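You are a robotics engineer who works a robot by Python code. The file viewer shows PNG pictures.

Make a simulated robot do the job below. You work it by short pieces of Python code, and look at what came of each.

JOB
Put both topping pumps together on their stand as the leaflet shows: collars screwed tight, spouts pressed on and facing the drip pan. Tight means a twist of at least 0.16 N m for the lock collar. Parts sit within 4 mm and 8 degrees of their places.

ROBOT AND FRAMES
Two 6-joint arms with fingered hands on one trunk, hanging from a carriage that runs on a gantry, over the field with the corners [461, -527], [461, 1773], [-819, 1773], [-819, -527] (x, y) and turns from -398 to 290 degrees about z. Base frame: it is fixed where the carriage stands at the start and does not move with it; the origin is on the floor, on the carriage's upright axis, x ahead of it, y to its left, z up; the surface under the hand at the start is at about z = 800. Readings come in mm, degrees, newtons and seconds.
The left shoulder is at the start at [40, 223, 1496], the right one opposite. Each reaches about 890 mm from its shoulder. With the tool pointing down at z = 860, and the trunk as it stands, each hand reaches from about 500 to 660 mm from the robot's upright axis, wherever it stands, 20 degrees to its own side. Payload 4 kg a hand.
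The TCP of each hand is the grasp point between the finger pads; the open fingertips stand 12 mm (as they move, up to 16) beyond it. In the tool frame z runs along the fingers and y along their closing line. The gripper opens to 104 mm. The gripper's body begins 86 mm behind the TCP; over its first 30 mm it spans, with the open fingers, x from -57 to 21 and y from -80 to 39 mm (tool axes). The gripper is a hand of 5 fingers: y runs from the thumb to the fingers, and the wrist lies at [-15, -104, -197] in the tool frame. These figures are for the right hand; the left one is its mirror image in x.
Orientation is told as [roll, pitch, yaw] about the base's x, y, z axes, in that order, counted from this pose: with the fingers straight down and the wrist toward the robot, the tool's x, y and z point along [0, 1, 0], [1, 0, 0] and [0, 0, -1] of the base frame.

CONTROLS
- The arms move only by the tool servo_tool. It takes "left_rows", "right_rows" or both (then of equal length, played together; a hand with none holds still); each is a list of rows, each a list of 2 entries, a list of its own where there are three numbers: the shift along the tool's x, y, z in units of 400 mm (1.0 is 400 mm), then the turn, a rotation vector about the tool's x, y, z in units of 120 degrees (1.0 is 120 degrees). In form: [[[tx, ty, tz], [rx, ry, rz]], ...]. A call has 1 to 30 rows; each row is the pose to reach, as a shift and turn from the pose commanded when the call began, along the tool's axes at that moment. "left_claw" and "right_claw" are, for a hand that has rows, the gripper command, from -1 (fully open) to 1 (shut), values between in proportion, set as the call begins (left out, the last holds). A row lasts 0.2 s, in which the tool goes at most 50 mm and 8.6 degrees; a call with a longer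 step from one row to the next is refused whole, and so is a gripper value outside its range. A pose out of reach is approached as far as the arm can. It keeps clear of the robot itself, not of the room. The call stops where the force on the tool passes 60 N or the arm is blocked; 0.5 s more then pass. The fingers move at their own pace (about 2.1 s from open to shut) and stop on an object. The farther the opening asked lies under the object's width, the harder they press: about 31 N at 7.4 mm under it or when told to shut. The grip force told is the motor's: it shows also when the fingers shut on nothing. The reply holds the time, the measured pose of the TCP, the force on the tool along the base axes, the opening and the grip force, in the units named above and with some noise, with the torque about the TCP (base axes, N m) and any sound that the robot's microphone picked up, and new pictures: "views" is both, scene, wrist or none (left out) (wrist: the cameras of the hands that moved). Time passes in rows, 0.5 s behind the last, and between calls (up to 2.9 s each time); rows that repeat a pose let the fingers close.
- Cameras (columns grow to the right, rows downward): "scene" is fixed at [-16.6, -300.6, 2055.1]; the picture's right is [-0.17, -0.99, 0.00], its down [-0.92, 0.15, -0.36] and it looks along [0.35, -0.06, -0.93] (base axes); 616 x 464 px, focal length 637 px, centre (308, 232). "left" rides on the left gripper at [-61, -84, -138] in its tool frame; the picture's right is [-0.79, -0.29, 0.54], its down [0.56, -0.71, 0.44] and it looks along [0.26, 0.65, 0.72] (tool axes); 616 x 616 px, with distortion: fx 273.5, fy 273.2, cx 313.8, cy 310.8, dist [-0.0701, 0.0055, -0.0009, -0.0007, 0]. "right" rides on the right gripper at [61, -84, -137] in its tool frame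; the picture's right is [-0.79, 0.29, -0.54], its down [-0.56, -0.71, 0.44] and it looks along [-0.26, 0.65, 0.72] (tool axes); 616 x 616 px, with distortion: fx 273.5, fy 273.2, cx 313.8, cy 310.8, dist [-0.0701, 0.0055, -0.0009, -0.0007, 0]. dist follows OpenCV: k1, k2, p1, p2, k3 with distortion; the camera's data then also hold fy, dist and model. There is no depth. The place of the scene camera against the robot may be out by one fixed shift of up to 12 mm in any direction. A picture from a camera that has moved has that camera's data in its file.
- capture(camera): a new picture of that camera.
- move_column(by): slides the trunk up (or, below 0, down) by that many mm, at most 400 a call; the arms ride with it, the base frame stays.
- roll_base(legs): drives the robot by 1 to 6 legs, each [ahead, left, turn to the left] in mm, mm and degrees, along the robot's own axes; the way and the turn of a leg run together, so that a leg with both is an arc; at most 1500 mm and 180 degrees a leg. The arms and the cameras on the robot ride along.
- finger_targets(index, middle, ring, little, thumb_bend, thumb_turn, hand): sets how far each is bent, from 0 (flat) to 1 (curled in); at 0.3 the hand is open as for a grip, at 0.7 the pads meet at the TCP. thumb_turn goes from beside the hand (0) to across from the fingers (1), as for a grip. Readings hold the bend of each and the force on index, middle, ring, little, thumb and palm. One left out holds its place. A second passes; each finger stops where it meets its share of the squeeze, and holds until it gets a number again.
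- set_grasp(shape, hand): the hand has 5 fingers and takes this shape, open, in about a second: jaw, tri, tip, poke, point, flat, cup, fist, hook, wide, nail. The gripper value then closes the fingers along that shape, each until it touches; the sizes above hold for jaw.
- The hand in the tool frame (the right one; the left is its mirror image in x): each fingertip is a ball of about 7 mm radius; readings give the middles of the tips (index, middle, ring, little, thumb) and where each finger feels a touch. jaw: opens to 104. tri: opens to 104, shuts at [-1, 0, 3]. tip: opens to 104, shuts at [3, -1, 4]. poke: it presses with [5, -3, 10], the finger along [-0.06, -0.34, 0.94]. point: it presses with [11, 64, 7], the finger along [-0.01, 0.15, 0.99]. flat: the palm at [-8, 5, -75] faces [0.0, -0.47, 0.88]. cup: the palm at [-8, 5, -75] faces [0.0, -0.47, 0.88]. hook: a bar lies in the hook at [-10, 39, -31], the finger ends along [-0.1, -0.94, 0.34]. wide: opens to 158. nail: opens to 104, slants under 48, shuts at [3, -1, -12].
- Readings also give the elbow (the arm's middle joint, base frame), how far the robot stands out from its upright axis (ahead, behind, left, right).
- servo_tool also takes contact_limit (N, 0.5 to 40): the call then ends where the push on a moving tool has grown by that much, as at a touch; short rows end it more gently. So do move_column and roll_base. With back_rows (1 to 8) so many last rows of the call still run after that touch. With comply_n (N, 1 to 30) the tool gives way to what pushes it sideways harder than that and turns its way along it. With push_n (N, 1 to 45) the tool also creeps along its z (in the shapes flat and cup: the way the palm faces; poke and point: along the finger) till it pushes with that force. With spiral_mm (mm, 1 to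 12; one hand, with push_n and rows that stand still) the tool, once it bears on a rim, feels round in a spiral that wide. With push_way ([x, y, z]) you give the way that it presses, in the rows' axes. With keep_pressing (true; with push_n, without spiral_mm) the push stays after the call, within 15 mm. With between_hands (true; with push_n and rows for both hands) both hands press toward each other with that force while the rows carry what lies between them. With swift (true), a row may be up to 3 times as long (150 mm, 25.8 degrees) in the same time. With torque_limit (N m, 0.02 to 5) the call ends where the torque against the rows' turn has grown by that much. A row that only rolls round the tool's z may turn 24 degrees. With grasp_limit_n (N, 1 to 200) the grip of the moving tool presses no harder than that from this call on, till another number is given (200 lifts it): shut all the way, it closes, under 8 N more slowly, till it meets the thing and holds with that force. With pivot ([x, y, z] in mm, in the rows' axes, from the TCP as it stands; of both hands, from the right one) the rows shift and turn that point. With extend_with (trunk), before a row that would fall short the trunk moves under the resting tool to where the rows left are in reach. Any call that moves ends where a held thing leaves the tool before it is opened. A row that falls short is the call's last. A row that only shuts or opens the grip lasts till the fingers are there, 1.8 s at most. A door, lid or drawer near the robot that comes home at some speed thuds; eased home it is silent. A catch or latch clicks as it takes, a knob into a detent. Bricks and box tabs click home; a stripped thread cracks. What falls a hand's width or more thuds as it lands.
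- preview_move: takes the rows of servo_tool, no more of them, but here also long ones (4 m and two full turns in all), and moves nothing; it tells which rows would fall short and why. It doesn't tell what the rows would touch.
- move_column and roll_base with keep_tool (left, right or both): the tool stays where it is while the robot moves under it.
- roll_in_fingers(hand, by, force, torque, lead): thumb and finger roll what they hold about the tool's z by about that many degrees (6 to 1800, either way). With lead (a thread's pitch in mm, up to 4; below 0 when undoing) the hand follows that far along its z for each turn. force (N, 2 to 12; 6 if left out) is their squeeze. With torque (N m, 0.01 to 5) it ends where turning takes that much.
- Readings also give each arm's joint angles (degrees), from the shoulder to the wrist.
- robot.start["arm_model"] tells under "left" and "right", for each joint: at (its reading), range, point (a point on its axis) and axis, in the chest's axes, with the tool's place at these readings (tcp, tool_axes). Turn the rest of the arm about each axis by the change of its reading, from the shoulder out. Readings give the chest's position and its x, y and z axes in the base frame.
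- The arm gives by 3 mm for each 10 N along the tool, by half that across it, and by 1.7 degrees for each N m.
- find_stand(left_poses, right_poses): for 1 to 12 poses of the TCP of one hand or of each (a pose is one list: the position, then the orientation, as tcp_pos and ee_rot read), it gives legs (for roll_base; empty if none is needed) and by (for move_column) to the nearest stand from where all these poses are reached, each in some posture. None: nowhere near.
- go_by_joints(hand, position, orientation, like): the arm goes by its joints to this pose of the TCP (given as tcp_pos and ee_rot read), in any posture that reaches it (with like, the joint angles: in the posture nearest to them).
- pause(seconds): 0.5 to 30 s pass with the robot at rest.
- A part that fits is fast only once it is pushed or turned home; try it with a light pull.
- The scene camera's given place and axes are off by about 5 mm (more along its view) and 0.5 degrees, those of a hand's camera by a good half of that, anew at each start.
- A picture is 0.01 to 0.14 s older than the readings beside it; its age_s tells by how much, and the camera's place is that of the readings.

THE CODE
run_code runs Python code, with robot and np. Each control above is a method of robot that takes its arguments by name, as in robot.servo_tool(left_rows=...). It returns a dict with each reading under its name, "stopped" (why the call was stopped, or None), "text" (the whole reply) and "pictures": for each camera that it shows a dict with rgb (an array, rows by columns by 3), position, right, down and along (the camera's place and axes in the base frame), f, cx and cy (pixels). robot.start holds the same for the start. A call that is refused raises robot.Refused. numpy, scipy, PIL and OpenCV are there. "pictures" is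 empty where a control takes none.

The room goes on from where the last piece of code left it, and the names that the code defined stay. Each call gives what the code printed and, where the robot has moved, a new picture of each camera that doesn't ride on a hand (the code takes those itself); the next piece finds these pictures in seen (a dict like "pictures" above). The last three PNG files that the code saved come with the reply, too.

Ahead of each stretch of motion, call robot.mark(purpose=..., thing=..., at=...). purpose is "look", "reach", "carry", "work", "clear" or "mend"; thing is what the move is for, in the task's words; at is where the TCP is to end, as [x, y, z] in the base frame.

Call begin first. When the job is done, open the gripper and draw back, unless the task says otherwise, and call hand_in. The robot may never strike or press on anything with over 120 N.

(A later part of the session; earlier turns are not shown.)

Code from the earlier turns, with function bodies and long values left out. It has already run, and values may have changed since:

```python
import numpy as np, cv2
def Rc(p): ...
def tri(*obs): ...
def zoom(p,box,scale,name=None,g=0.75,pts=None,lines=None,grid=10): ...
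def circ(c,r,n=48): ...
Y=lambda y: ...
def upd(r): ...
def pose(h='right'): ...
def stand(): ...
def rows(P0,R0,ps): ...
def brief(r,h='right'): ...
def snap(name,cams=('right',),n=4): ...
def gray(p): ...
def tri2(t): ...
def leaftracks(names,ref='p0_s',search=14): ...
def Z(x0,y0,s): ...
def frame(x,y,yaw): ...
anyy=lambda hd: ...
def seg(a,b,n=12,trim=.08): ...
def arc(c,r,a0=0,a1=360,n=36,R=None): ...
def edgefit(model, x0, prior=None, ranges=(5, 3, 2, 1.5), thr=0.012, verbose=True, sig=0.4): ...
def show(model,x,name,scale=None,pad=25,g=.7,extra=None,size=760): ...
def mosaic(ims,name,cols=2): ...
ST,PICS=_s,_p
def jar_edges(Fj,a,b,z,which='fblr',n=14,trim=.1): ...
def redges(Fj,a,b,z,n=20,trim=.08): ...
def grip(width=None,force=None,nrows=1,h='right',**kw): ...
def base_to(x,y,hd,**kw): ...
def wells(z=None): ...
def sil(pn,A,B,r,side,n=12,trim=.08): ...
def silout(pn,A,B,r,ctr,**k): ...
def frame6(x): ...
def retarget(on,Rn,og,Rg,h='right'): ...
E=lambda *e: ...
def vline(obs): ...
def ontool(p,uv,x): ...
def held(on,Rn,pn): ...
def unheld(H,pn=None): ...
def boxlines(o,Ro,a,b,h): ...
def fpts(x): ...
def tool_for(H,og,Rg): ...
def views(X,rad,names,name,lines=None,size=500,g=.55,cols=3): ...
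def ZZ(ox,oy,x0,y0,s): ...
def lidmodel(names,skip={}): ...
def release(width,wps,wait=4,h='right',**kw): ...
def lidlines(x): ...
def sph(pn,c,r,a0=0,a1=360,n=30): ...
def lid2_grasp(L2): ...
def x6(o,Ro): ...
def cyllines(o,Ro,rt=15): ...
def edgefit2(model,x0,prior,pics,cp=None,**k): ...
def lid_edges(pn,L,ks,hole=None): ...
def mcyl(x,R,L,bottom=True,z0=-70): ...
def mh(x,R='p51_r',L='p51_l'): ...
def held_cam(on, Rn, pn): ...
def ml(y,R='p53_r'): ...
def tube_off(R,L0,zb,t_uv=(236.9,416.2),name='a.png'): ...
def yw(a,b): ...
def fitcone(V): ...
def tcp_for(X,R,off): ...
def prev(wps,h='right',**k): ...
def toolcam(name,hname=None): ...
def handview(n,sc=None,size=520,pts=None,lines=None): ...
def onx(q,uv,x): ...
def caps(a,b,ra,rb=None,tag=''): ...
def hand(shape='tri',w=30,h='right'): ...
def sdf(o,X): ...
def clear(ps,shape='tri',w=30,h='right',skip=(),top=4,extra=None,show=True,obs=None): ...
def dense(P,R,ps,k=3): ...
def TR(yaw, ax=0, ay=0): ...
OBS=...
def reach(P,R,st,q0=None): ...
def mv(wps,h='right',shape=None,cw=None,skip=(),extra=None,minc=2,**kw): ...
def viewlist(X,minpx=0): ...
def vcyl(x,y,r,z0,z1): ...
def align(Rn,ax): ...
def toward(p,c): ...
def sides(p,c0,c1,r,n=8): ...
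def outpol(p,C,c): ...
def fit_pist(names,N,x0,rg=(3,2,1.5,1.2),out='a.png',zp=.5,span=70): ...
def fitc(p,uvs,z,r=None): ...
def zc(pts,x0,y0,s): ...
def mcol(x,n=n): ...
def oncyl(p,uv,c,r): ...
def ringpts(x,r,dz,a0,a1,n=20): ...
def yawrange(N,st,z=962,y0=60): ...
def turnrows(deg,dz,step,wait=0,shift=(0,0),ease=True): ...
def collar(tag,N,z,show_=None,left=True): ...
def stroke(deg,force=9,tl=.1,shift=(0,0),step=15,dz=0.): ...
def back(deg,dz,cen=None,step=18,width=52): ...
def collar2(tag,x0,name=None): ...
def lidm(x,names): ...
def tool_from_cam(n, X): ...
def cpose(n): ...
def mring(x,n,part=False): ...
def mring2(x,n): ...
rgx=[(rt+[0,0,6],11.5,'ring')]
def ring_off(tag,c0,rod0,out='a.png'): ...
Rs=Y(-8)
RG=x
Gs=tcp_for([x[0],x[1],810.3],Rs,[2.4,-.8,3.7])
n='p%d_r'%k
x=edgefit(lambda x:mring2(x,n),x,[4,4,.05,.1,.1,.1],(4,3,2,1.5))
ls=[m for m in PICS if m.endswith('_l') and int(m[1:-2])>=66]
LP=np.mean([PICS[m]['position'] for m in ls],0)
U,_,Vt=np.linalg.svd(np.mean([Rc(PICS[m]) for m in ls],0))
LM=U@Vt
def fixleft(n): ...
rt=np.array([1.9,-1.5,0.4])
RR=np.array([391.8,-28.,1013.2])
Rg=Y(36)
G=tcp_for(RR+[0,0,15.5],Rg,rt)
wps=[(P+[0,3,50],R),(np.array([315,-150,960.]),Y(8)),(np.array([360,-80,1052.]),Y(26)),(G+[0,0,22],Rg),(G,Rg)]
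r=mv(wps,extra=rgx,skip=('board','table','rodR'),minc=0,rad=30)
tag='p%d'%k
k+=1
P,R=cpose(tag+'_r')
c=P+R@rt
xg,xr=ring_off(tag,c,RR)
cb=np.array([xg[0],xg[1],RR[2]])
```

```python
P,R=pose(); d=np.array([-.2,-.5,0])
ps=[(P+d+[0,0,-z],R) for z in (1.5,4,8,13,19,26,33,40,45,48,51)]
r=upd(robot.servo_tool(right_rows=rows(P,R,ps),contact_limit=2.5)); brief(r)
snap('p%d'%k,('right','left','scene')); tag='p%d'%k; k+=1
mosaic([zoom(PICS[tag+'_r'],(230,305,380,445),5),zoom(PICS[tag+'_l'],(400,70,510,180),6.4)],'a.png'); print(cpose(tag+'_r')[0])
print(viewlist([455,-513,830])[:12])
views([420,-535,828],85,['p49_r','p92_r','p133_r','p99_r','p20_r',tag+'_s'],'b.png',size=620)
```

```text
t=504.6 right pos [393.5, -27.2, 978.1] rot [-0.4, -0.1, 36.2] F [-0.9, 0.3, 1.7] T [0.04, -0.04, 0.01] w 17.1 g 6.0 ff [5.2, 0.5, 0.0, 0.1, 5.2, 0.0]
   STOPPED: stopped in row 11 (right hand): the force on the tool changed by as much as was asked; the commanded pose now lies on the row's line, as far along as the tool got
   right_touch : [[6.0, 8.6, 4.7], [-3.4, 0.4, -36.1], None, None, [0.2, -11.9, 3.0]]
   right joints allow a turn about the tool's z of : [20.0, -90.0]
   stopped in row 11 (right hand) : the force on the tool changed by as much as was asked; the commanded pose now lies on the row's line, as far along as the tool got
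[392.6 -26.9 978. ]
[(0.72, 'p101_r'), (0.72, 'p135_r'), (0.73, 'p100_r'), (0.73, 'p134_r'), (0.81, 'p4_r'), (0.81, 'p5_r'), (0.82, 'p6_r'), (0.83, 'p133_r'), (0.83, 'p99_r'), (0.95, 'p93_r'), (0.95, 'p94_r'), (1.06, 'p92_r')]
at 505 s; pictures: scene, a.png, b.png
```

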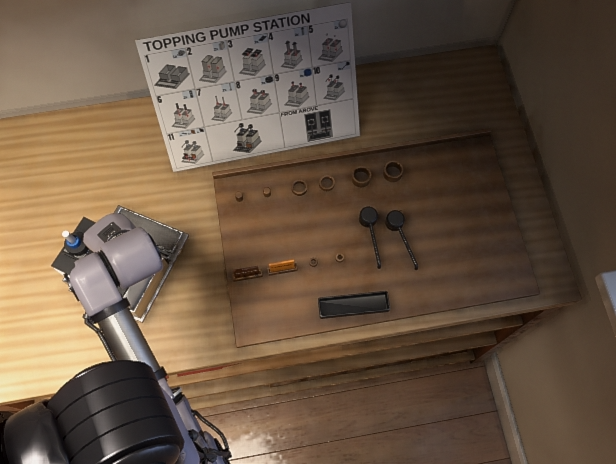

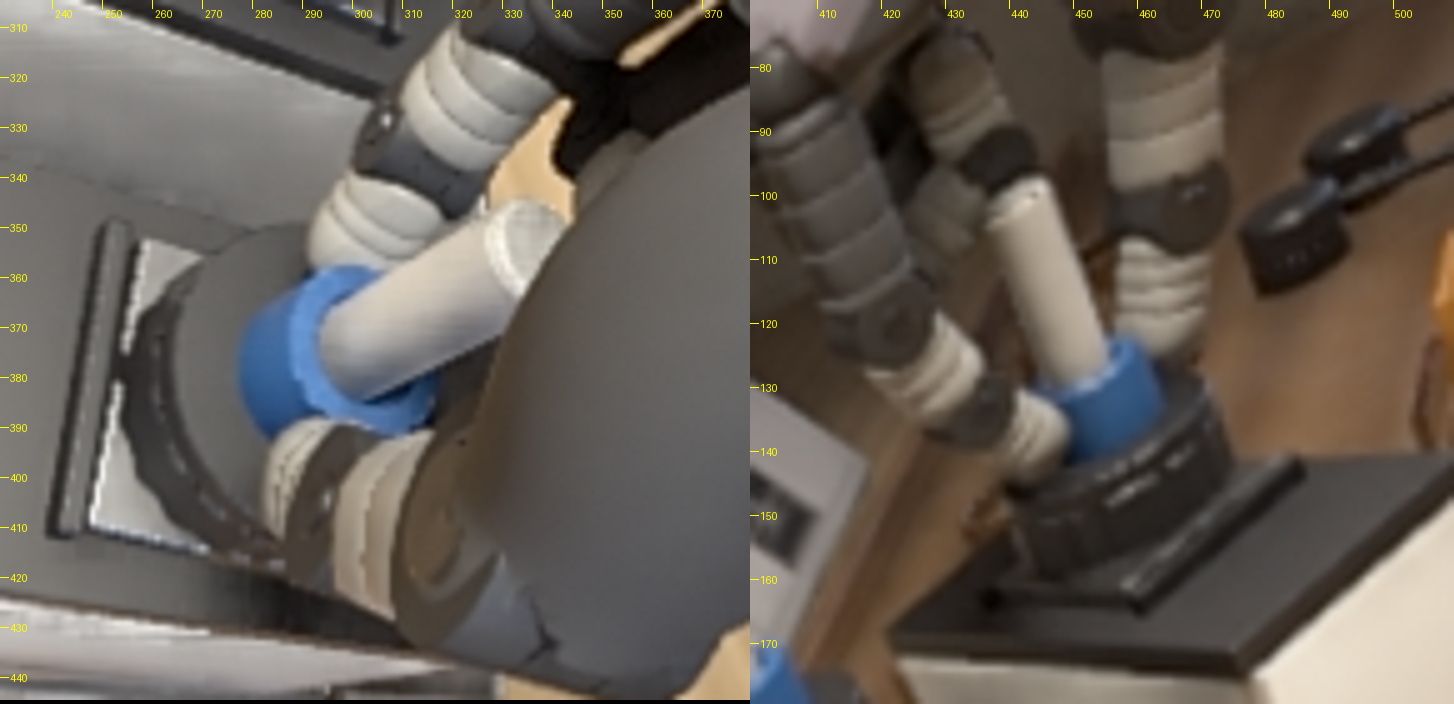

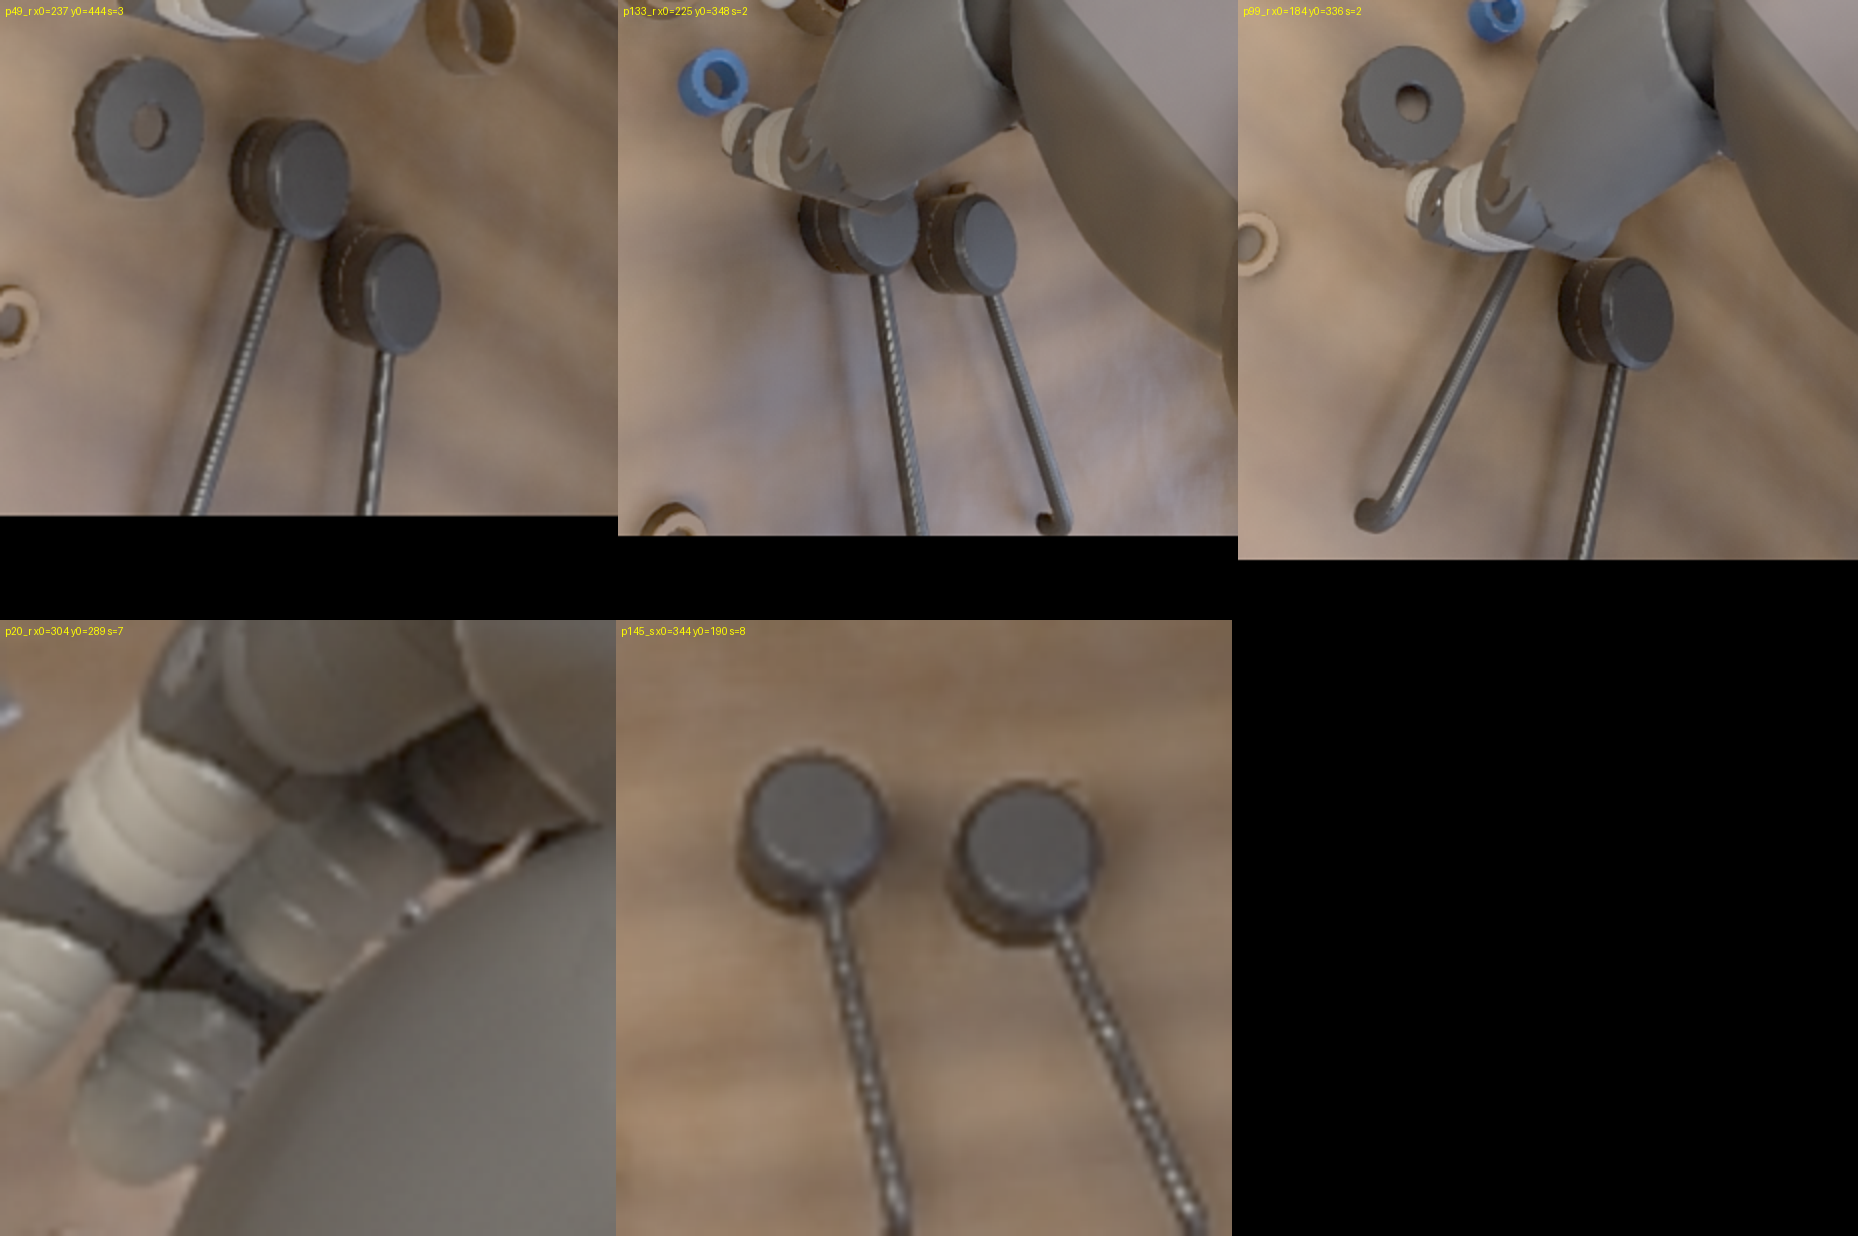

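```python
def mhead(x,names):
    M=[]
    for n in names:
        p=PICS[n]; c=np.array(x[:3]); a=toward(p,c); b=np.array([x[0],x[1],812.6])
        if n.endswith('_s'): M+=[(n,arc(c-[0,0,2],x[3]-.5,a+100,a+260,16),0)]; continue
        M+=[(n,arc(c-[0,0,1],x[3]-1,a+120,a+240,16),0),(n,arc(b,x[3],a-70,a+70,16),0)]+[(n,s,0) for s in sides(p,c-[0,0,4],b,x[3],6)]
    return M
n1=['p49_r',tag+'_s','p141_l']; n2=['p49_r','p133_r','p99_r',tag+'_s']
H1=edgefit(lambda x:mhead(x,n1),[455,-513,838,18],[4,4,4,2],(4,3,2,1.5)); show(lambda x:mhead(x,n1),H1,'a.png',size=500,pad=12)
H2=edgefit(lambda x:mhead(x,n2),[437.5,-563,838,18],[4,4,4,2],(4,3,2,1.5)); show(lambda x:mhead(x,n2),H2,'b.png',size=500,pad=12)
mosaic([zoom(PICS['p141_l'],(470,55,560,125),9,g=.6),zoom(PICS[tag+'_s'],(350,195,430,280),8,g=.6)],'c.png')
```

```text
fit [ 455.69 -511.86  838.84   18.63] sd [0.1  0.17 0.29 0.1 ] n 101 med 0.24 inl 0.93
fit [ 438.16 -564.92  837.99   19.07] sd [0.07 0.12 0.19 0.08] n 128 med 0.25 inl 0.84
at 505 s; pictures: a.png, b.png, c.png
```

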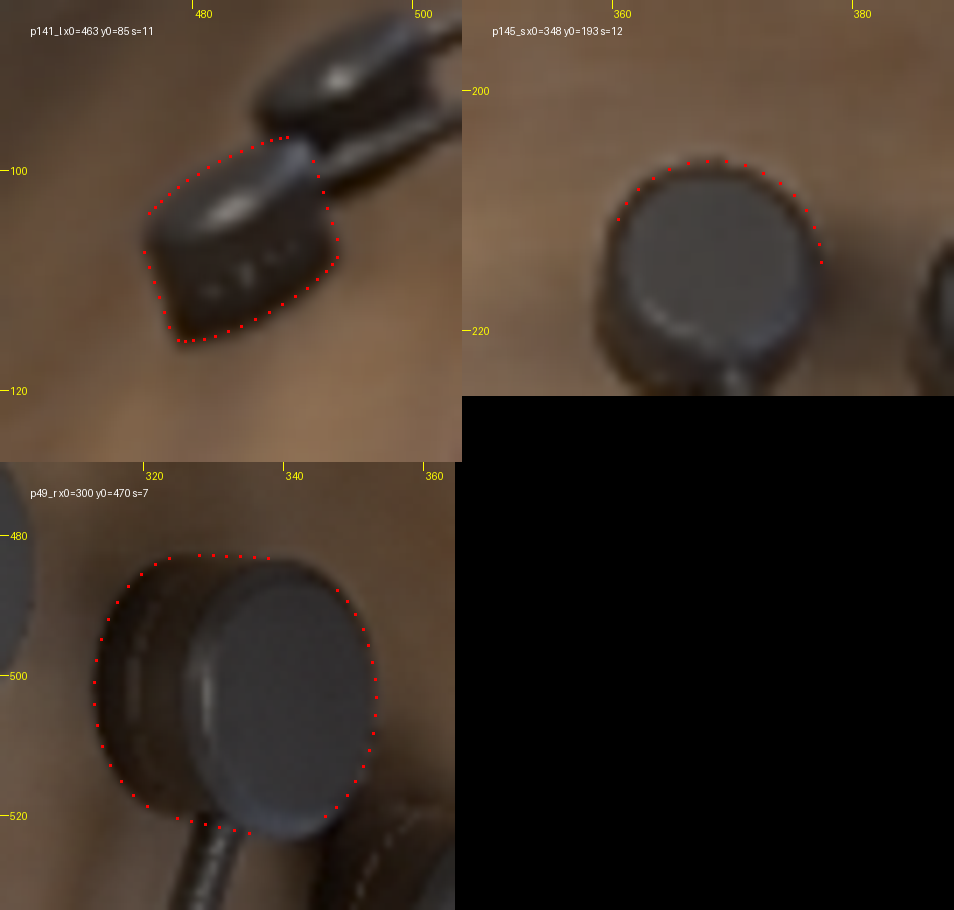

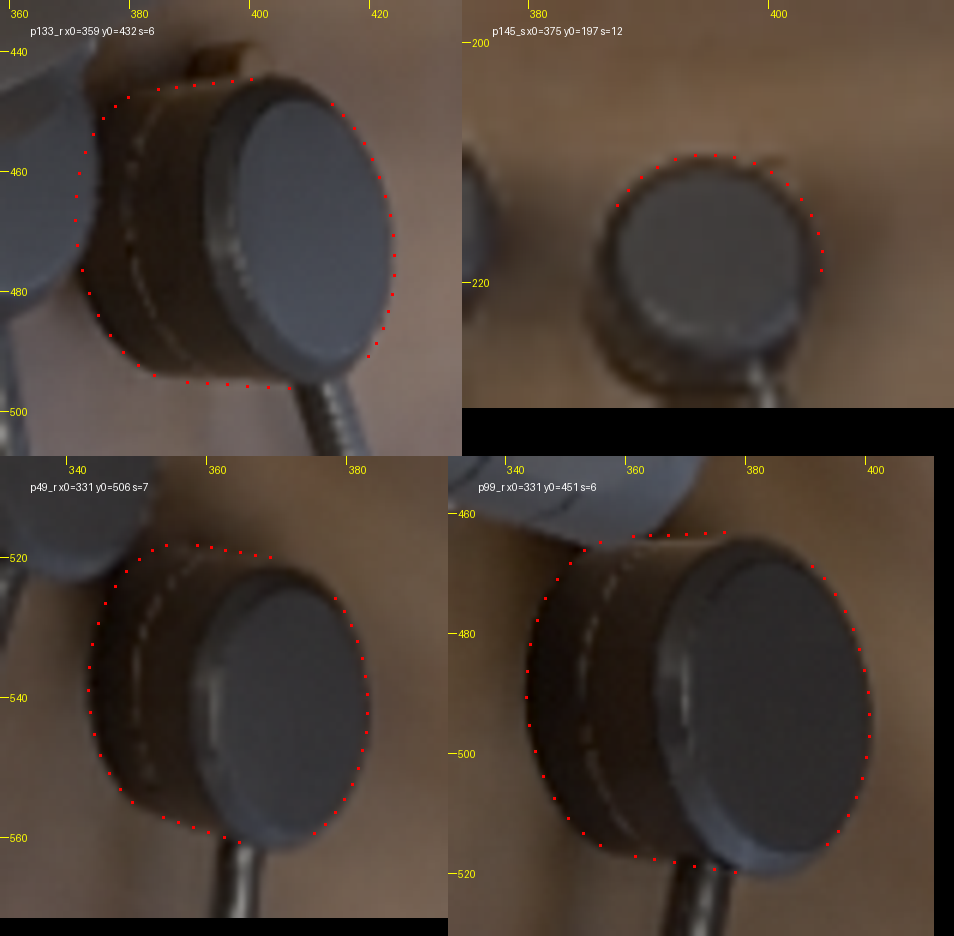

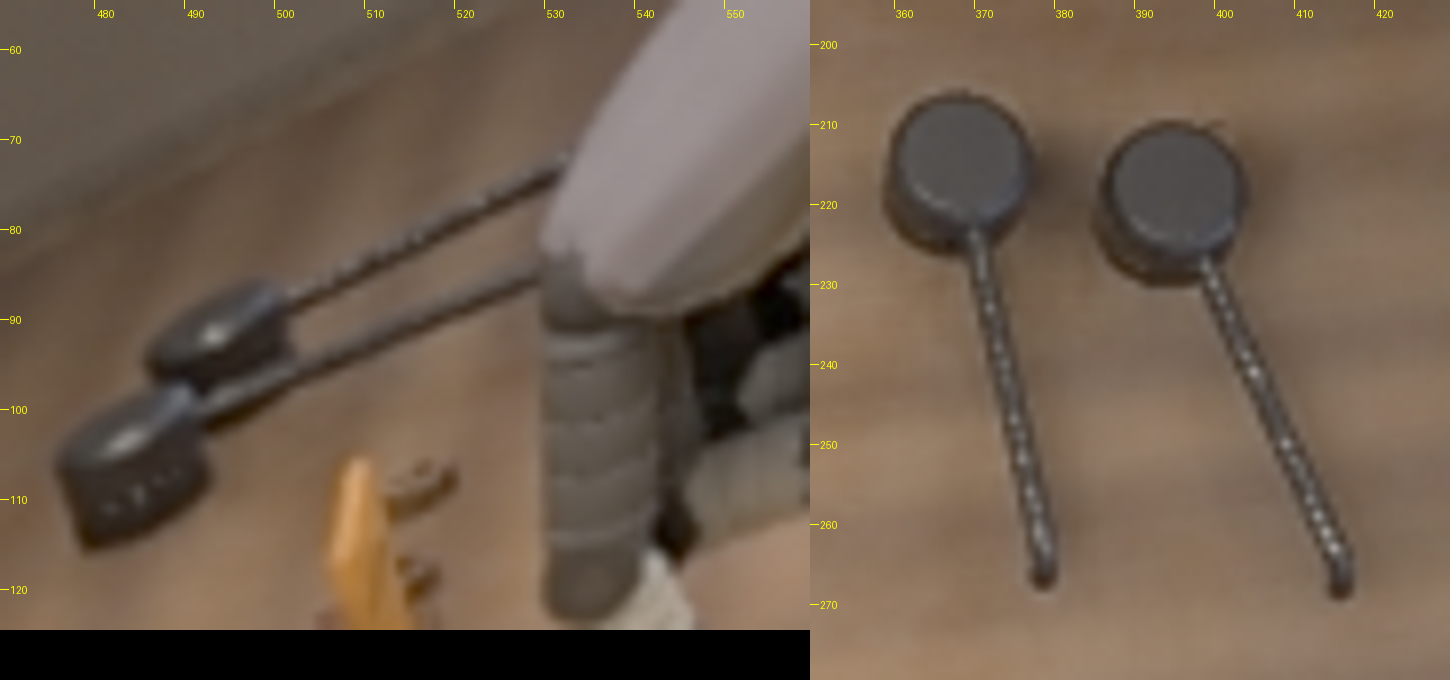

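```python
P,R=pose()
robot.mark(purpose='clear',thing='second blue ring',at=[float(P[0]),float(P[1]),1045.])
sh=R@np.array([-1.5,0,0])
r=release(40,[(P+sh+[0,0,20],R),(P+sh+[0,0,68],R)],wait=2,v=30)
snap('p%d'%k,('right','left')); tag2='p%d'%k; k+=1; fixleft(tag2+'_l')
mosaic([zoom(PICS[tag2+'_r'],(200,330,340,460),5),zoom(PICS[tag2+'_l'],(400,70,510,180),6)],'a.png')
def mtube(x,H,names):
    u=np.array([np.cos(np.radians(x[0])),np.sin(np.radians(x[0])),0]); a=np.r_[H[:2],x[1]]+u*25; b=np.r_[H[:2],x[2]]+u*88
    return sum([[(n,s,0) for s in sides(PICS[n],a,b,x[3],14)] for n in names],[])
n1=['p49_r','p99_r','p133_r','p145_s','p66_l']; 
T1=edgefit(lambda x:mtube(x,H1,n1),[180,830,830,3.3],[6,4,4,1],(5,3,2,1.5)); T2=edgefit(lambda x:mtube(x,H2,n1),[191,830,830,3.3],[6,4,4,1],(5,3,2,1.5))
show(lambda x:mtube(T1,H1,n1[1:])+mtube(T2,H2,n1[1:]),0,'b.png',size=600)
print('peg',tri((PICS['p133_r'],[401.5,442]),(PICS['p145_s'],[399,212.5])))
print('tip1',tri((PICS['p145_s'],[378.5,267]),(PICS['p66_l'],[534,86.5])),'tip2',tri((PICS['p145_s'],[415.7,268]),(PICS['p66_l'],[542.3,72])))
```

```text
chk right rows 6 err 0.0 margin (14, 5) qend [ -6.9  -1.1 130.3   8.8 -87.5 -14.6] elbow ymin -142.0 xmax 33.0 zmin 1108.0
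t=507.3 right pos [392.6, -28.3, 1046.7] rot [-0.4, -0.2, 36.2] F [0.0, 0.0, -0.4] T [0.04, -0.01, -0.01] w 41.0 g 0.1 ff [0.0, 0.0, 0.1, 0.0, 0.0, 0.0]
   right joints allow a turn about the tool's z of : [10.0, -80.0]
fit [181.44 829.5  826.05   3.63] sd [0.15 0.17 0.34 0.04] n 131 med 0.39 inl 0.75
fit [192.78 826.9  823.57   1.81] sd [0.21 0.16 0.34 0.04] n 118 med 0.23 inl 0.96
peg (array([ 456.4, -579. ,  821.3]), [2.86, 1.19])
tip1 (array([ 345.2, -510.4,  819.4]), [0.24, 0.25]) tip2 (array([ 329.8, -584.5,  818.9]), [0.12, 0.12])
at 507 s; pictures: scene, a.png, b.png
```

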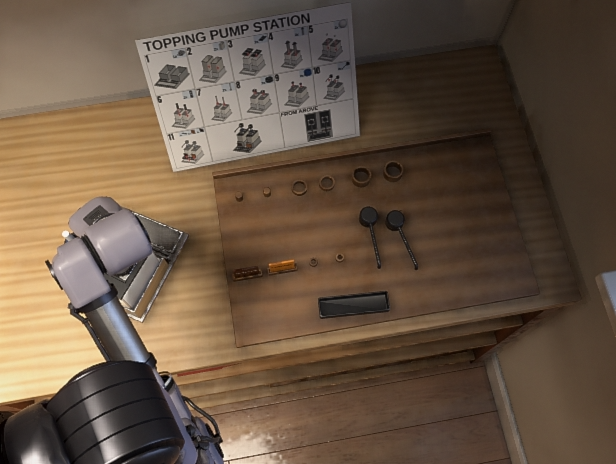

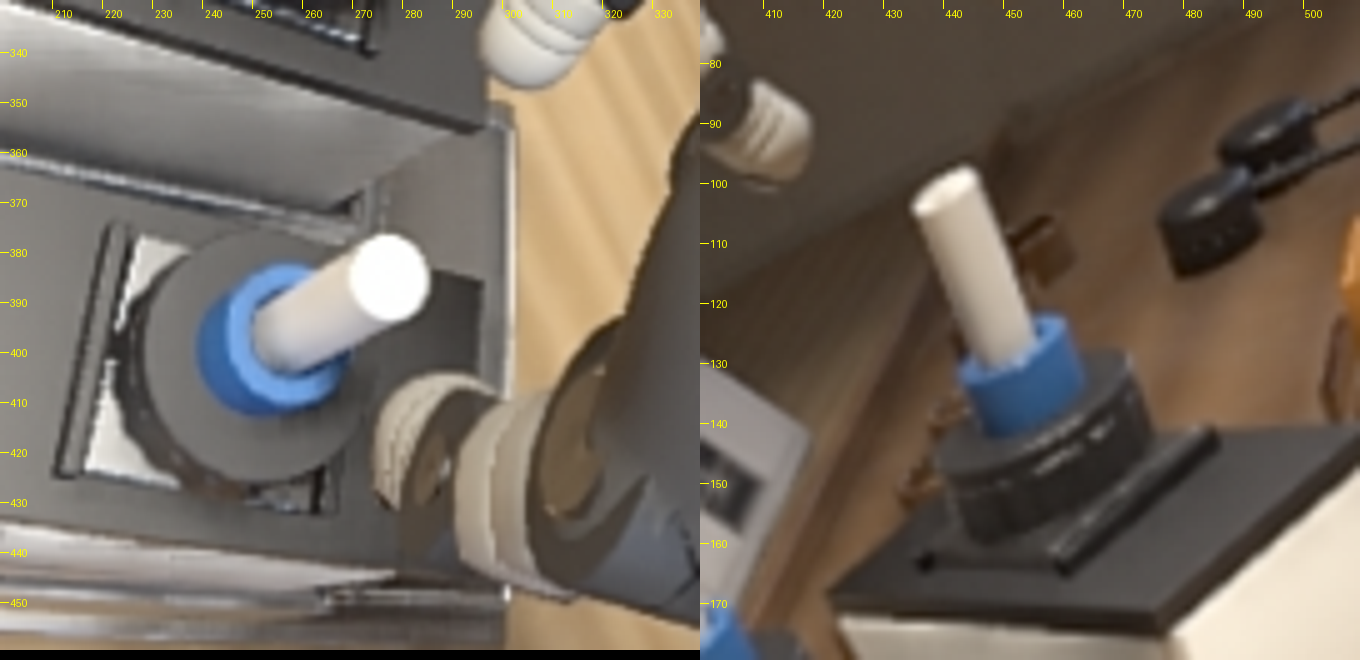

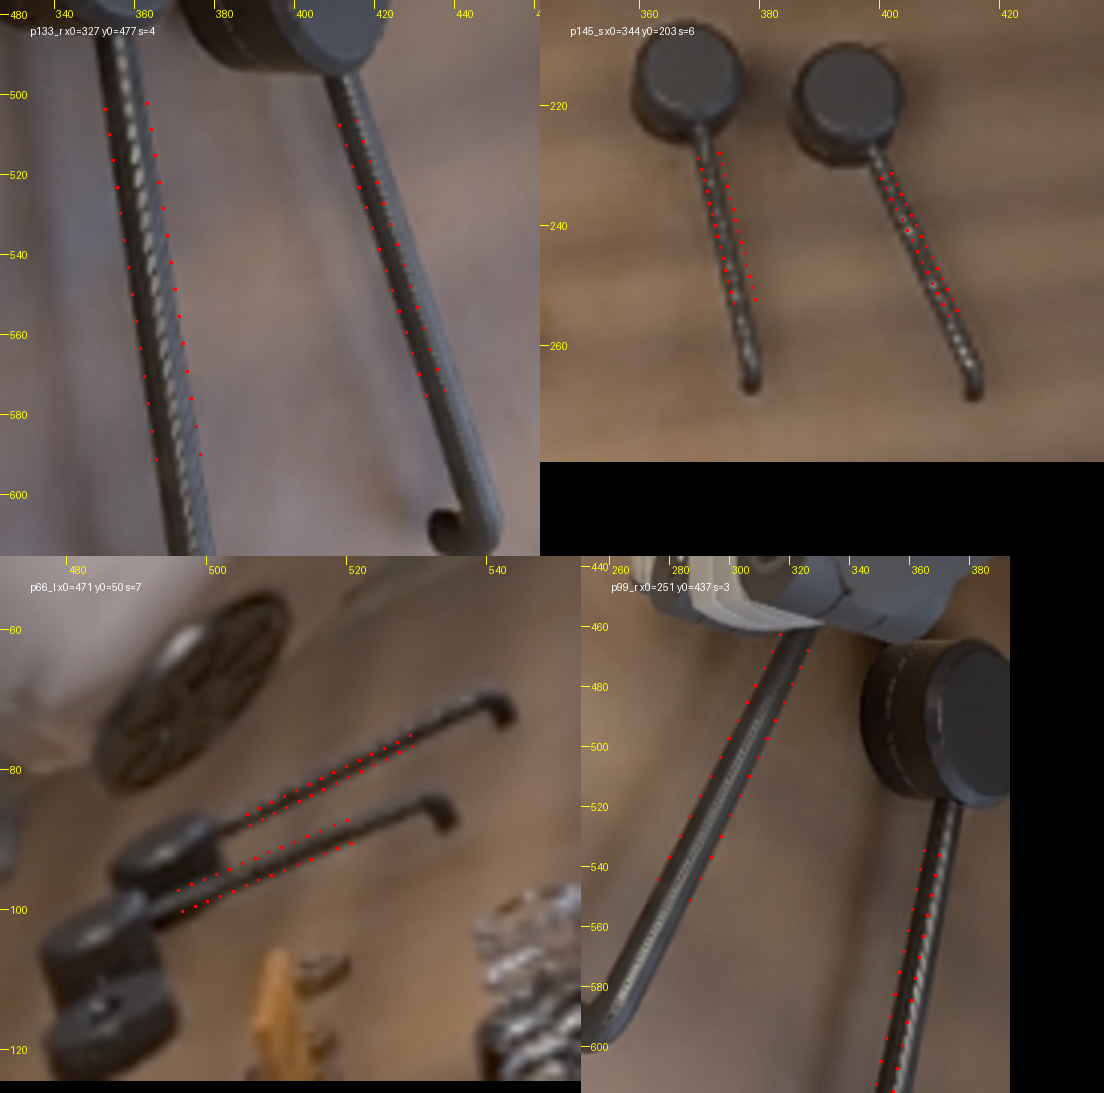

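```python
OBS['head1']=('cyl',455.7,-511.9,18.6,812,838.6); OBS['head2']=('cyl',438.2,-564.9,18.6,812,838.6)
OBS['tube1']=('cap',[437,-511.8,829.5],[345,-511,825],4); OBS['tube2']=('cap',[420,-568,829.5],[330,-584.5,825],4); OBS['peg3']=('cyl',457,-579,6,812,826)
OBS['rodL']=('cyl',445.3,47.8,7,950,1014); OBS['rodR']=('cyl',391.8,-27.3,7,950,1014)
OBS['ringL']=('cyl',445.3,47.8,11.2,950,976.5); OBS['ringR']=('cyl',391.8,-27.3,11.2,950,976.5)
HC=np.array([-2.3,-1.3,3.7])
for yaw in (-45,-50,-55,-60,-65):
    Rs=Y(yaw); Gs=tcp_for([455.7,-511.9,829],Rs,HC); print(yaw,clear((Gs,Rs),'tri',49,skip=('board','table'),show=False)[:3],reach(Gs,Rs,stand()))
for yaw in (-60,-70,-80,-90):
    Rs=Y(yaw); Gs=tcp_for([438.2,-564.9,829],Rs,HC); print(yaw,clear((Gs,Rs),'tri',49,skip=('board','table','head1','tube1'),show=False)[:3],reach(Gs,Rs,stand()))
Rs=Y(-55); Gs=tcp_for([455.7,-511.9,829],Rs,HC)
robot.mark(purpose='reach',thing='first spout',at=list(Gs))
r=upd(robot.set_grasp(shape='tri',hand='right')); brief(r)
r=mv([(np.array([425,-190,1020.]),Y(5)),(Gs+[-5,45,95],Y(-52)),(Gs+[0,0,42],Rs)],width=50,cw=70)
snap('p%d'%k,('right','left')); tag='p%d'%k; k+=1; fixleft(tag+'_l')
views([455.7,-511.9,828],70,[tag+'_r'],'a.png',lines=vcyl(455.7,-511.9,18.6,812.6,836)+[seg([437,-511.9,829.5],[345,-511.9,825])],size=900)
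```

```text
-45 [(4.5, 'head1', 'thumbtip', 0), (11.6, 'tube1', 'thumbtip', 0), (16.9, 'head2', 'middletip', 0)] (array([ -7.,  39.,  52.,   7., -32.,  69.]), 0.0, 32)
-50 [(4.5, 'head1', 'thumbtip', 0), (13.3, 'tube1', 'thumbtip', 0), (13.9, 'head2', 'middletip', 0)] (array([ -5.,  39.,  52.,   4., -35.,  74.]), 0.0, 32)
-55 [(4.5, 'head1', 'thumbtip', 0), (11.0, 'head2', 'middletip', 0), (14.9, 'tube1', 'thumbtip', 0)] (array([ -4.,  38.,  51.,   2., -39.,  79.]), 0.0, 31)
-60 [(4.5, 'head1', 'thumbtip', 0), (7.7, 'head2', 'middletip', 0), (16.5, 'tube1', 'thumbtip', 0)] (array([ -3.,  37.,  50.,   1., -42.,  83.]), 0.0, 30)
-65 [(3.9, 'head2', 'middle', 0), (4.5, 'head1', 'thumbtip', 0), (16.1, 'peg3', 'middle', 0)] (array([ -1.,  37.,  49.,  -0., -45.,  86.]), 0.0, 29)
-60 [(-1.1, 'peg3', 'indextip', 0), (4.5, 'head2', 'thumbtip', 0), (19.6, 'tube2', 'thumbtip', 0)] (array([ -2.,  40.,  41.,   7., -34.,  78.]), 0.0, 21)
-70 [(0.7, 'peg3', 'indextip', 0), (4.5, 'head2', 'thumbtip', 0), (22.5, 'tube2', 'thumbtip', 0)] (array([  2.,  39.,  38.,   3., -40.,  86.]), 0.0, 18)
-80 [(3.8, 'peg3', 'indextip', 0), (4.5, 'head2', 'thumbtip', 0), (23.5, 'tube2', 'middletip', 0)] (array([  8.,  38.,  33.,   1., -45.,  92.]), 0.0, 13)
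-90 [(4.5, 'head2', 'thumbtip', 0), (7.6, 'peg3', 'indextip', 0), (20.4, 'tube2', 'middletip', 0)] (array([ 16.,  37.,  22.,  -2., -47.,  98.]), 0.0, 2)
t=508.2 right pos [392.6, -28.4, 1046.4] rot [-0.4, -0.1, 36.2] F [-0.2, -0.2, 0.4] T [0.03, 0.01, 0.02] w 100.8 g 0.0 ff [0.1, 0.1, 0.0, 0.0, 0.0, 0.0]
chk right rows 16 err 0.0 margin (13, 0) qend [-11.8  43.4  64.8   7.4 -46.4  81.6] elbow ymin -418.0 xmax 105.0 zmin 1108.0
clear [(30.5, 'head2', 'middletip', 47), (31.9, 'rodR', 'indextip', 3), (32.5, 'head1', 'thumbtip', 47), (43.3, 'tube1', 'thumbtip', 47)]
t=512.1 right pos [458.3, -510.7, 872.5] rot [0.0, -0.2, -55.2] F [0.0, -0.2, 0.2] T [0.0, 0.0, 0.01] w 50.0 g 0.0 ff [0.0, 0.0, 0.0, 0.0, 0.0, 0.0]
   right joints allow a turn about the tool's z of : [60.0, -40.0]
at 512 s; pictures: scene, a.png
```

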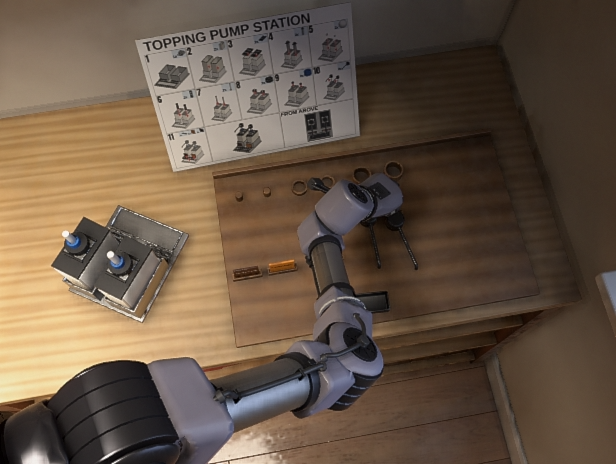

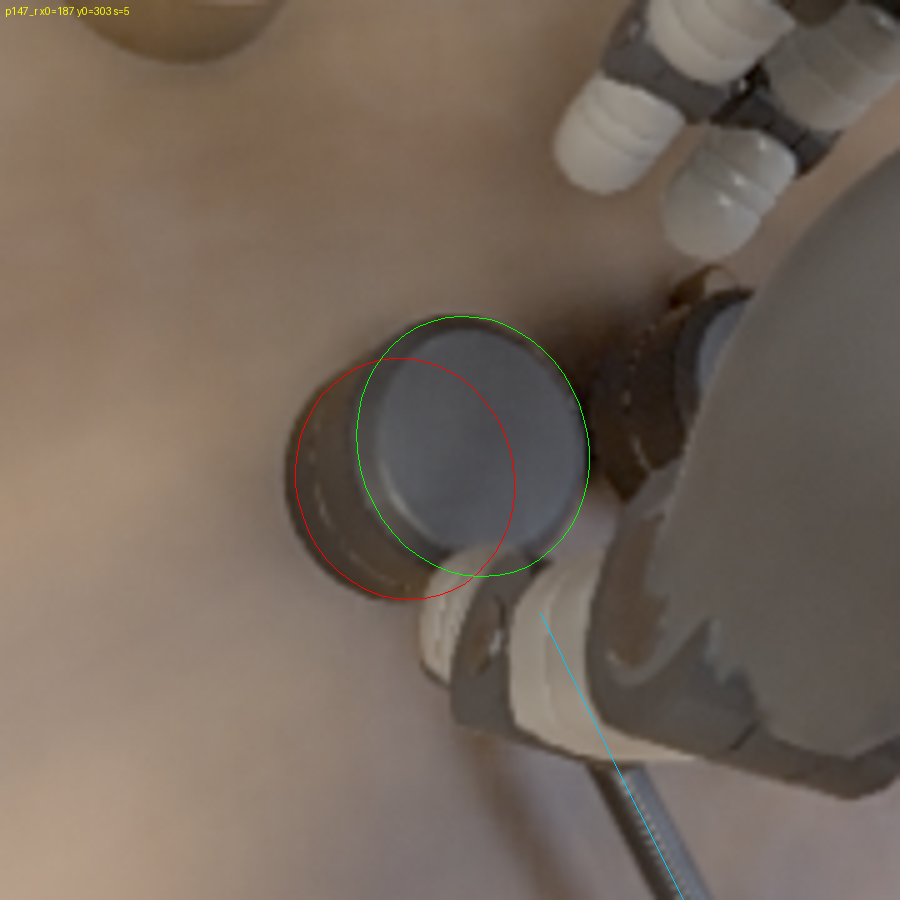

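```python
def mhead2(x,n,part=False):
    p=PICS[n]; c=np.array(x[:3]); a=toward(p,c); b=c-[0,0,26]
    return [(n,arc(c-[0,0,2.5],x[3],a+(170 if part else 130),a+280,22),0),(n,arc(b,x[4],a-80,a+(20 if part else 55),18),0),(n,arc(c,x[5],a-100,a+(10 if part else 50),14),0)]
n=tag+'_r'
x=edgefit(lambda x:mhead2(x,n),[456,-511.5,838.6,18.3,19,15.5],[3,3,.05,1,1,1],(3,2,1.5)); HD=x
show(lambda x:mhead2(x,n),x,'a.png',pad=40)
OBS['head1']=('cyl',x[0],x[1],18.6,812,838.6)
Gs=tcp_for([x[0],x[1],829],Rs,HC)
r=mv([(Gs+[0,0,20],Rs),(Gs,Rs)],v=18,rad=8,minc=0); print(r['right_fingertips'])
snap('p%d'%k,('right',)); n='p%d_r'%k; k+=1
x=edgefit(lambda x:mhead2(x,n,True),HD,[4,4,.05,.1,.1,.1],(4,3,2,1.5)); print(tool_from_cam(n,x[:3]),cpose(n)[0])
show(lambda x:mhead2(x,n,True),x,'b.png',pad=50)
```

```text
fit [ 455.96 -510.72  838.6    19.03   19.09   15.83] sd [0.08 0.14 0.05 0.11 0.13 0.14] n 53 med 0.13 inl 0.96
chk right rows 4 err 0.0 margin (31, 3) qend [ -4.1  37.8  51.3   2.1 -38.8  78.7] elbow ymin -358.0 xmax 127.0 zmin 1180.0
clear [(5.0, 'head1', 'thumbtip', 7), (9.0, 'board', 'indextip', 11), (11.8, 'head2', 'middletip', 8), (16.5, 'tube1', 'thumbtip', 11)]
t=513.3 right pos [458.4, -511.6, 832.5] rot [-0.2, 0.3, -54.9] F [-0.4, 0.0, -0.1] T [0.01, 0.01, -0.05] w 50.0 g 0.1 ff [0.0, 0.0, 0.1, 0.1, 0.1, 0.0]
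   right joints allow a turn about the tool's z of : [50.0, -30.0]
[[7.9, 32.1, 3.5], [-10.0, 33.0, 4.6], [-25.8, -7.4, -54.9], [-41.6, -9.5, -62.1], [-0.2, -32.8, 2.9]]
fit [ 456.14 -512.03  838.61   19.01   19.21   15.81] sd [0.09 0.11 0.05 0.08 0.08 0.08] n 49 med 0.34 inl 0.78
[-2.2 -1.3 -5.3] [ 458.7 -511.8  833.3]
at 513 s; pictures: scene, a.png, b.png
```

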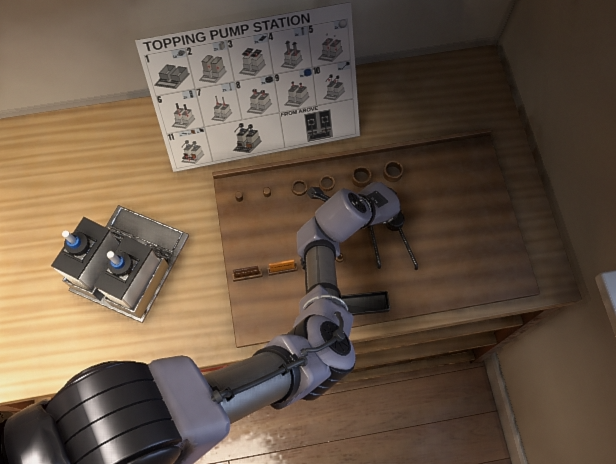

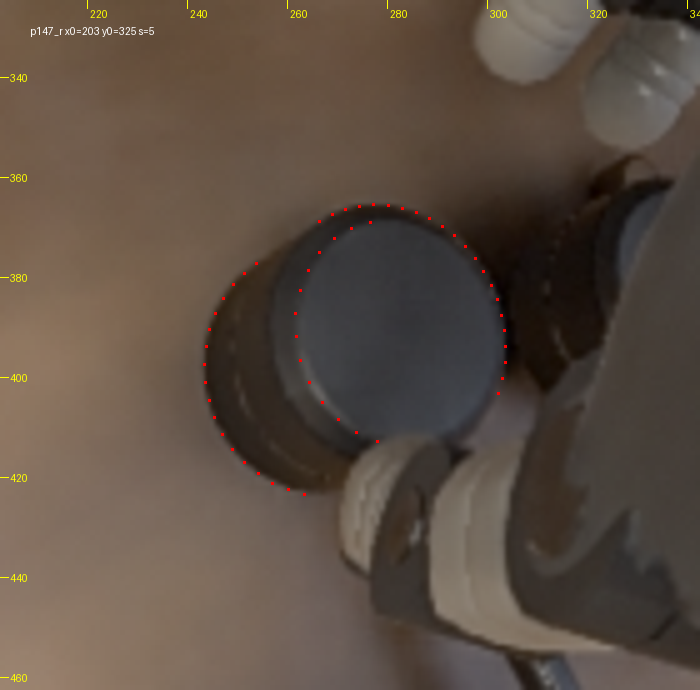

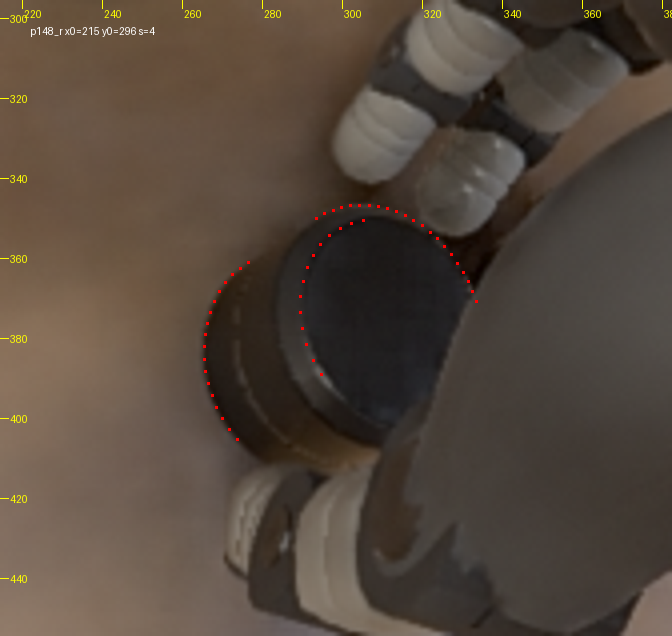

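```python
r=upd(robot.servo_tool(right_rows=[[[0,0,2/400],[0,0,0]]]*6,right_claw=1.0,grasp_limit_n=25)); brief(r); print(r['right_fingertips'])
snap('p%d'%k,('right',)); n='p%d_r'%k; k+=1
x=edgefit(lambda x:mhead2(x,n,True),x,[4,4,.05,.1,.1,.1],(4,3,2,1.5)); ht=tool_from_cam(n,x[:3]); print(ht,cpose(n)[0])
show(lambda x:mhead2(x,n,True),x,'a.png',pad=50)
zoom(PICS[n],(200,280,616,616),2.4,'b.png',lines=[seg([437,-511.9,829.5],[345,-511.9,825])],grid=20)
```

```text
t=515.0 right pos [458.1, -512.9, 831.5] rot [-0.3, 0.3, -54.9] F [-0.4, 0.2, 0.0] T [0.0, -0.01, 0.0] w 30.7 g 18.2 ff [7.3, 6.0, 0.0, 0.0, 12.9, 0.1]
   left_mean force : [-0.15, 0.29, 0.39]
   right_mean force : [-0.02, 0.04, 0.28]
   right_touch : [[5.6, 16.8, 4.2], [-8.1, 15.7, 3.1], None, None, [0.1, -20.3, 3.0]]
   right joints allow a turn about the tool's z of : [50.0, -30.0]
[[7.4, 21.4, 3.9], [-10.0, 20.7, 3.1], [-25.8, -6.9, -59.1], [-42.1, -10.2, -64.6], [0.2, -24.9, 3.5]]
fit [ 455.33 -512.76  838.6    18.99   19.16   15.77] sd [0.09 0.1  0.05 0.08 0.08 0.08] n 51 med 0.19 inl 0.86
[-2.2 -1.1 -7.1] [ 457.7 -512.4  831.5]
at 515 s; pictures: scene, a.png, b.png
```

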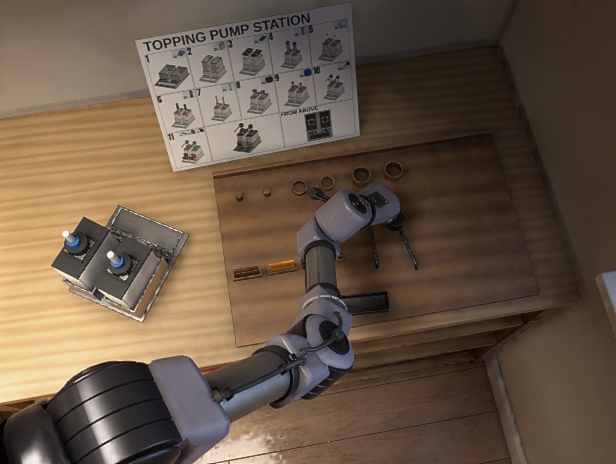

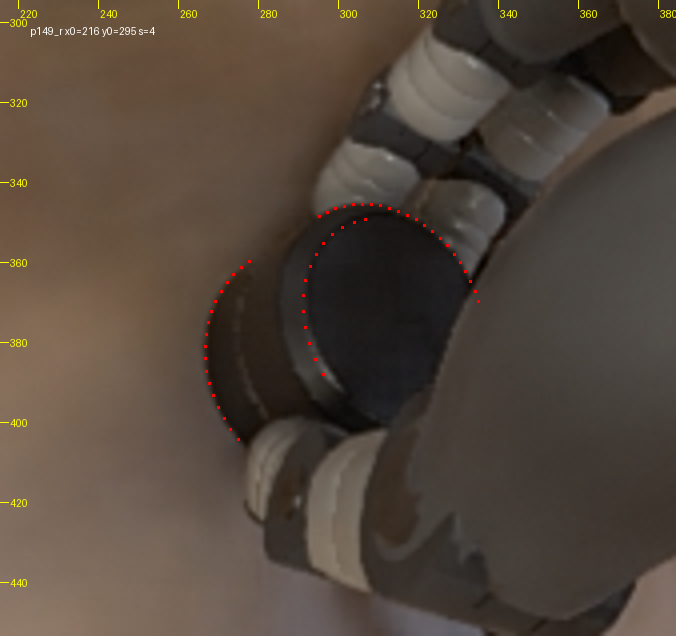

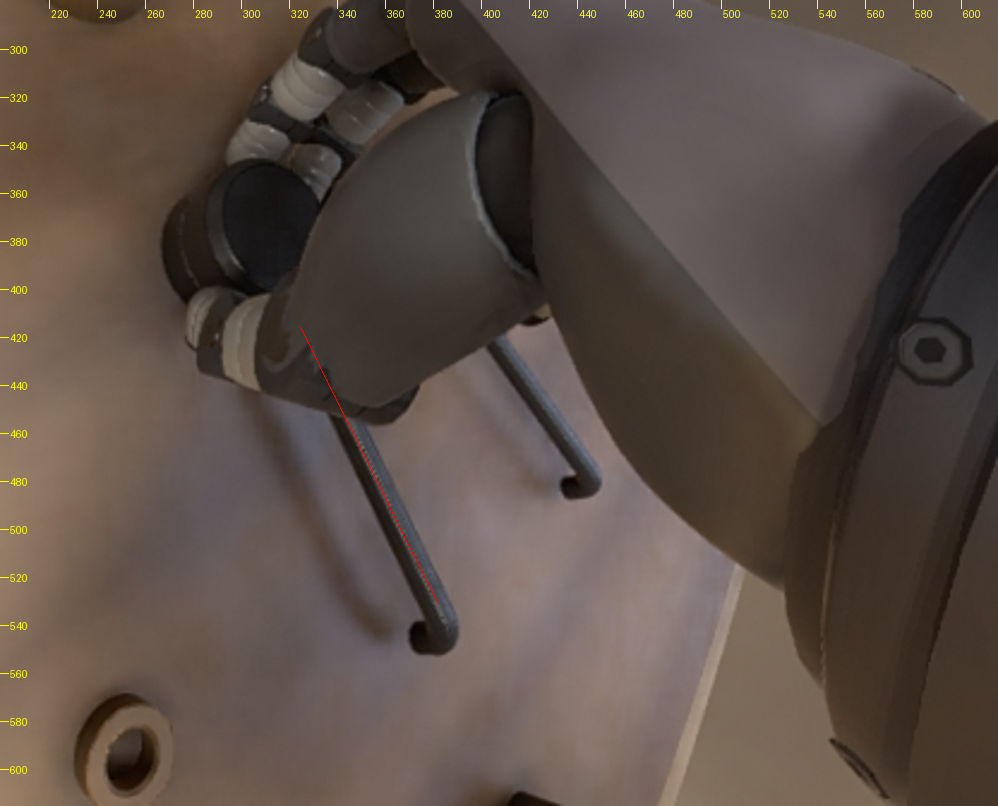

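```python
P,R=pose(); hb=ht+[0,0,26]
def spoutx(ht,adeg):
    u=np.array([np.sin(np.radians(adeg)),np.cos(np.radians(adeg)),0])
    return [(ht+[9*np.cos(a),9*np.sin(a),z],10,'head') for a in np.arange(8)*np.pi/4 for z in (10,16)]+caps(ht+u*18+[0,0,9],ht+u*110+[0,0,13],4,4,'tube')+caps(ht+u*110+[0,0,13],ht+u*110+[0,0,20],4,4,'tube')
spx1=spoutx(ht,180+55)
del OBS['head1'],OBS['tube1']
RL=np.array([445.0,48.0,1013.7])
Rg=Y(-55+(326.5-180)); G=tcp_for(RL+[0,0,6.5],Rg,hb); print(G)
wps=[(P+[0,0,55],R),(np.array([470,-330,990.]),Y(0)),(np.array([490,-120,1065.]),Y(55)),(G+[0,0,25],Rg),(G,Rg)]
ps=mv(wps,extra=spx1,skip=('board','table'),minc=0,rad=30,dry=True)
robot.mark(purpose='carry',thing='first spout',at=list(G+[0,0,-22]))
r=mv(wps,extra=spx1,skip=('board','table'),minc=0,rad=30)
snap('p%d'%k,('right','left','scene')); tag='p%d'%k; k+=1; fixleft(tag+'_l')
P,R=cpose(tag+'_r'); c=P+R@hb; print(c-RL)
L=[circ(c,19.1),circ(c+[0,0,23.5],19),circ(RL,6),circ(RL-[0,0,37],11.2)]
mosaic([zoom(PICS[tag+'_r'],(220,330,340,440),6.4,lines=L,g=.6),zoom(PICS[tag+'_l'],(335,100,435,200),7,lines=L,g=.6)],'a.png')
```

```text
[ 442.8   49.  1039.1]
chk right rows 24 err 0.0 margin (8, 21) qend [  15.4    2.6  106.7   39.  -104.9  -56. ] elbow ymin -447.0 xmax 172.0 zmin 1129.0
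clear [(6.3, 'rodL', 'head', 71), (9.9, 'head2', 'middletip', 0), (25.1, 'peg3', 'middle', 0), (39.0, 'big1', 'index', 0)]
chk right rows 24 err 0.0 margin (8, 21) qend [  15.4    2.6  106.7   39.  -104.9  -56. ] elbow ymin -447.0 xmax 172.0 zmin 1129.0
clear [(6.3, 'rodL', 'head', 71), (9.9, 'head2', 'middletip', 0), (25.1, 'peg3', 'middle', 0), (39.0, 'big1', 'index', 0)]
t=520.3 right pos [442.6, 48.8, 1039.9] rot [-0.4, -0.1, 91.6] F [0.1, -0.1, -0.3] T [0.02, 0.0, 0.02] w 27.6 g 17.7 ff [9.5, 9.2, 0.1, 0.0, 16.7, 0.1]
   right_touch : [[5.0, 16.4, 3.3], [-8.5, 16.2, 3.7], None, None, [1.0, -19.8, 2.4]]
   right joints allow a turn about the tool's z of : [40.0, -20.0]
[ 0.1 -0.1  8. ]
at 520 s; pictures: scene, a.png
```

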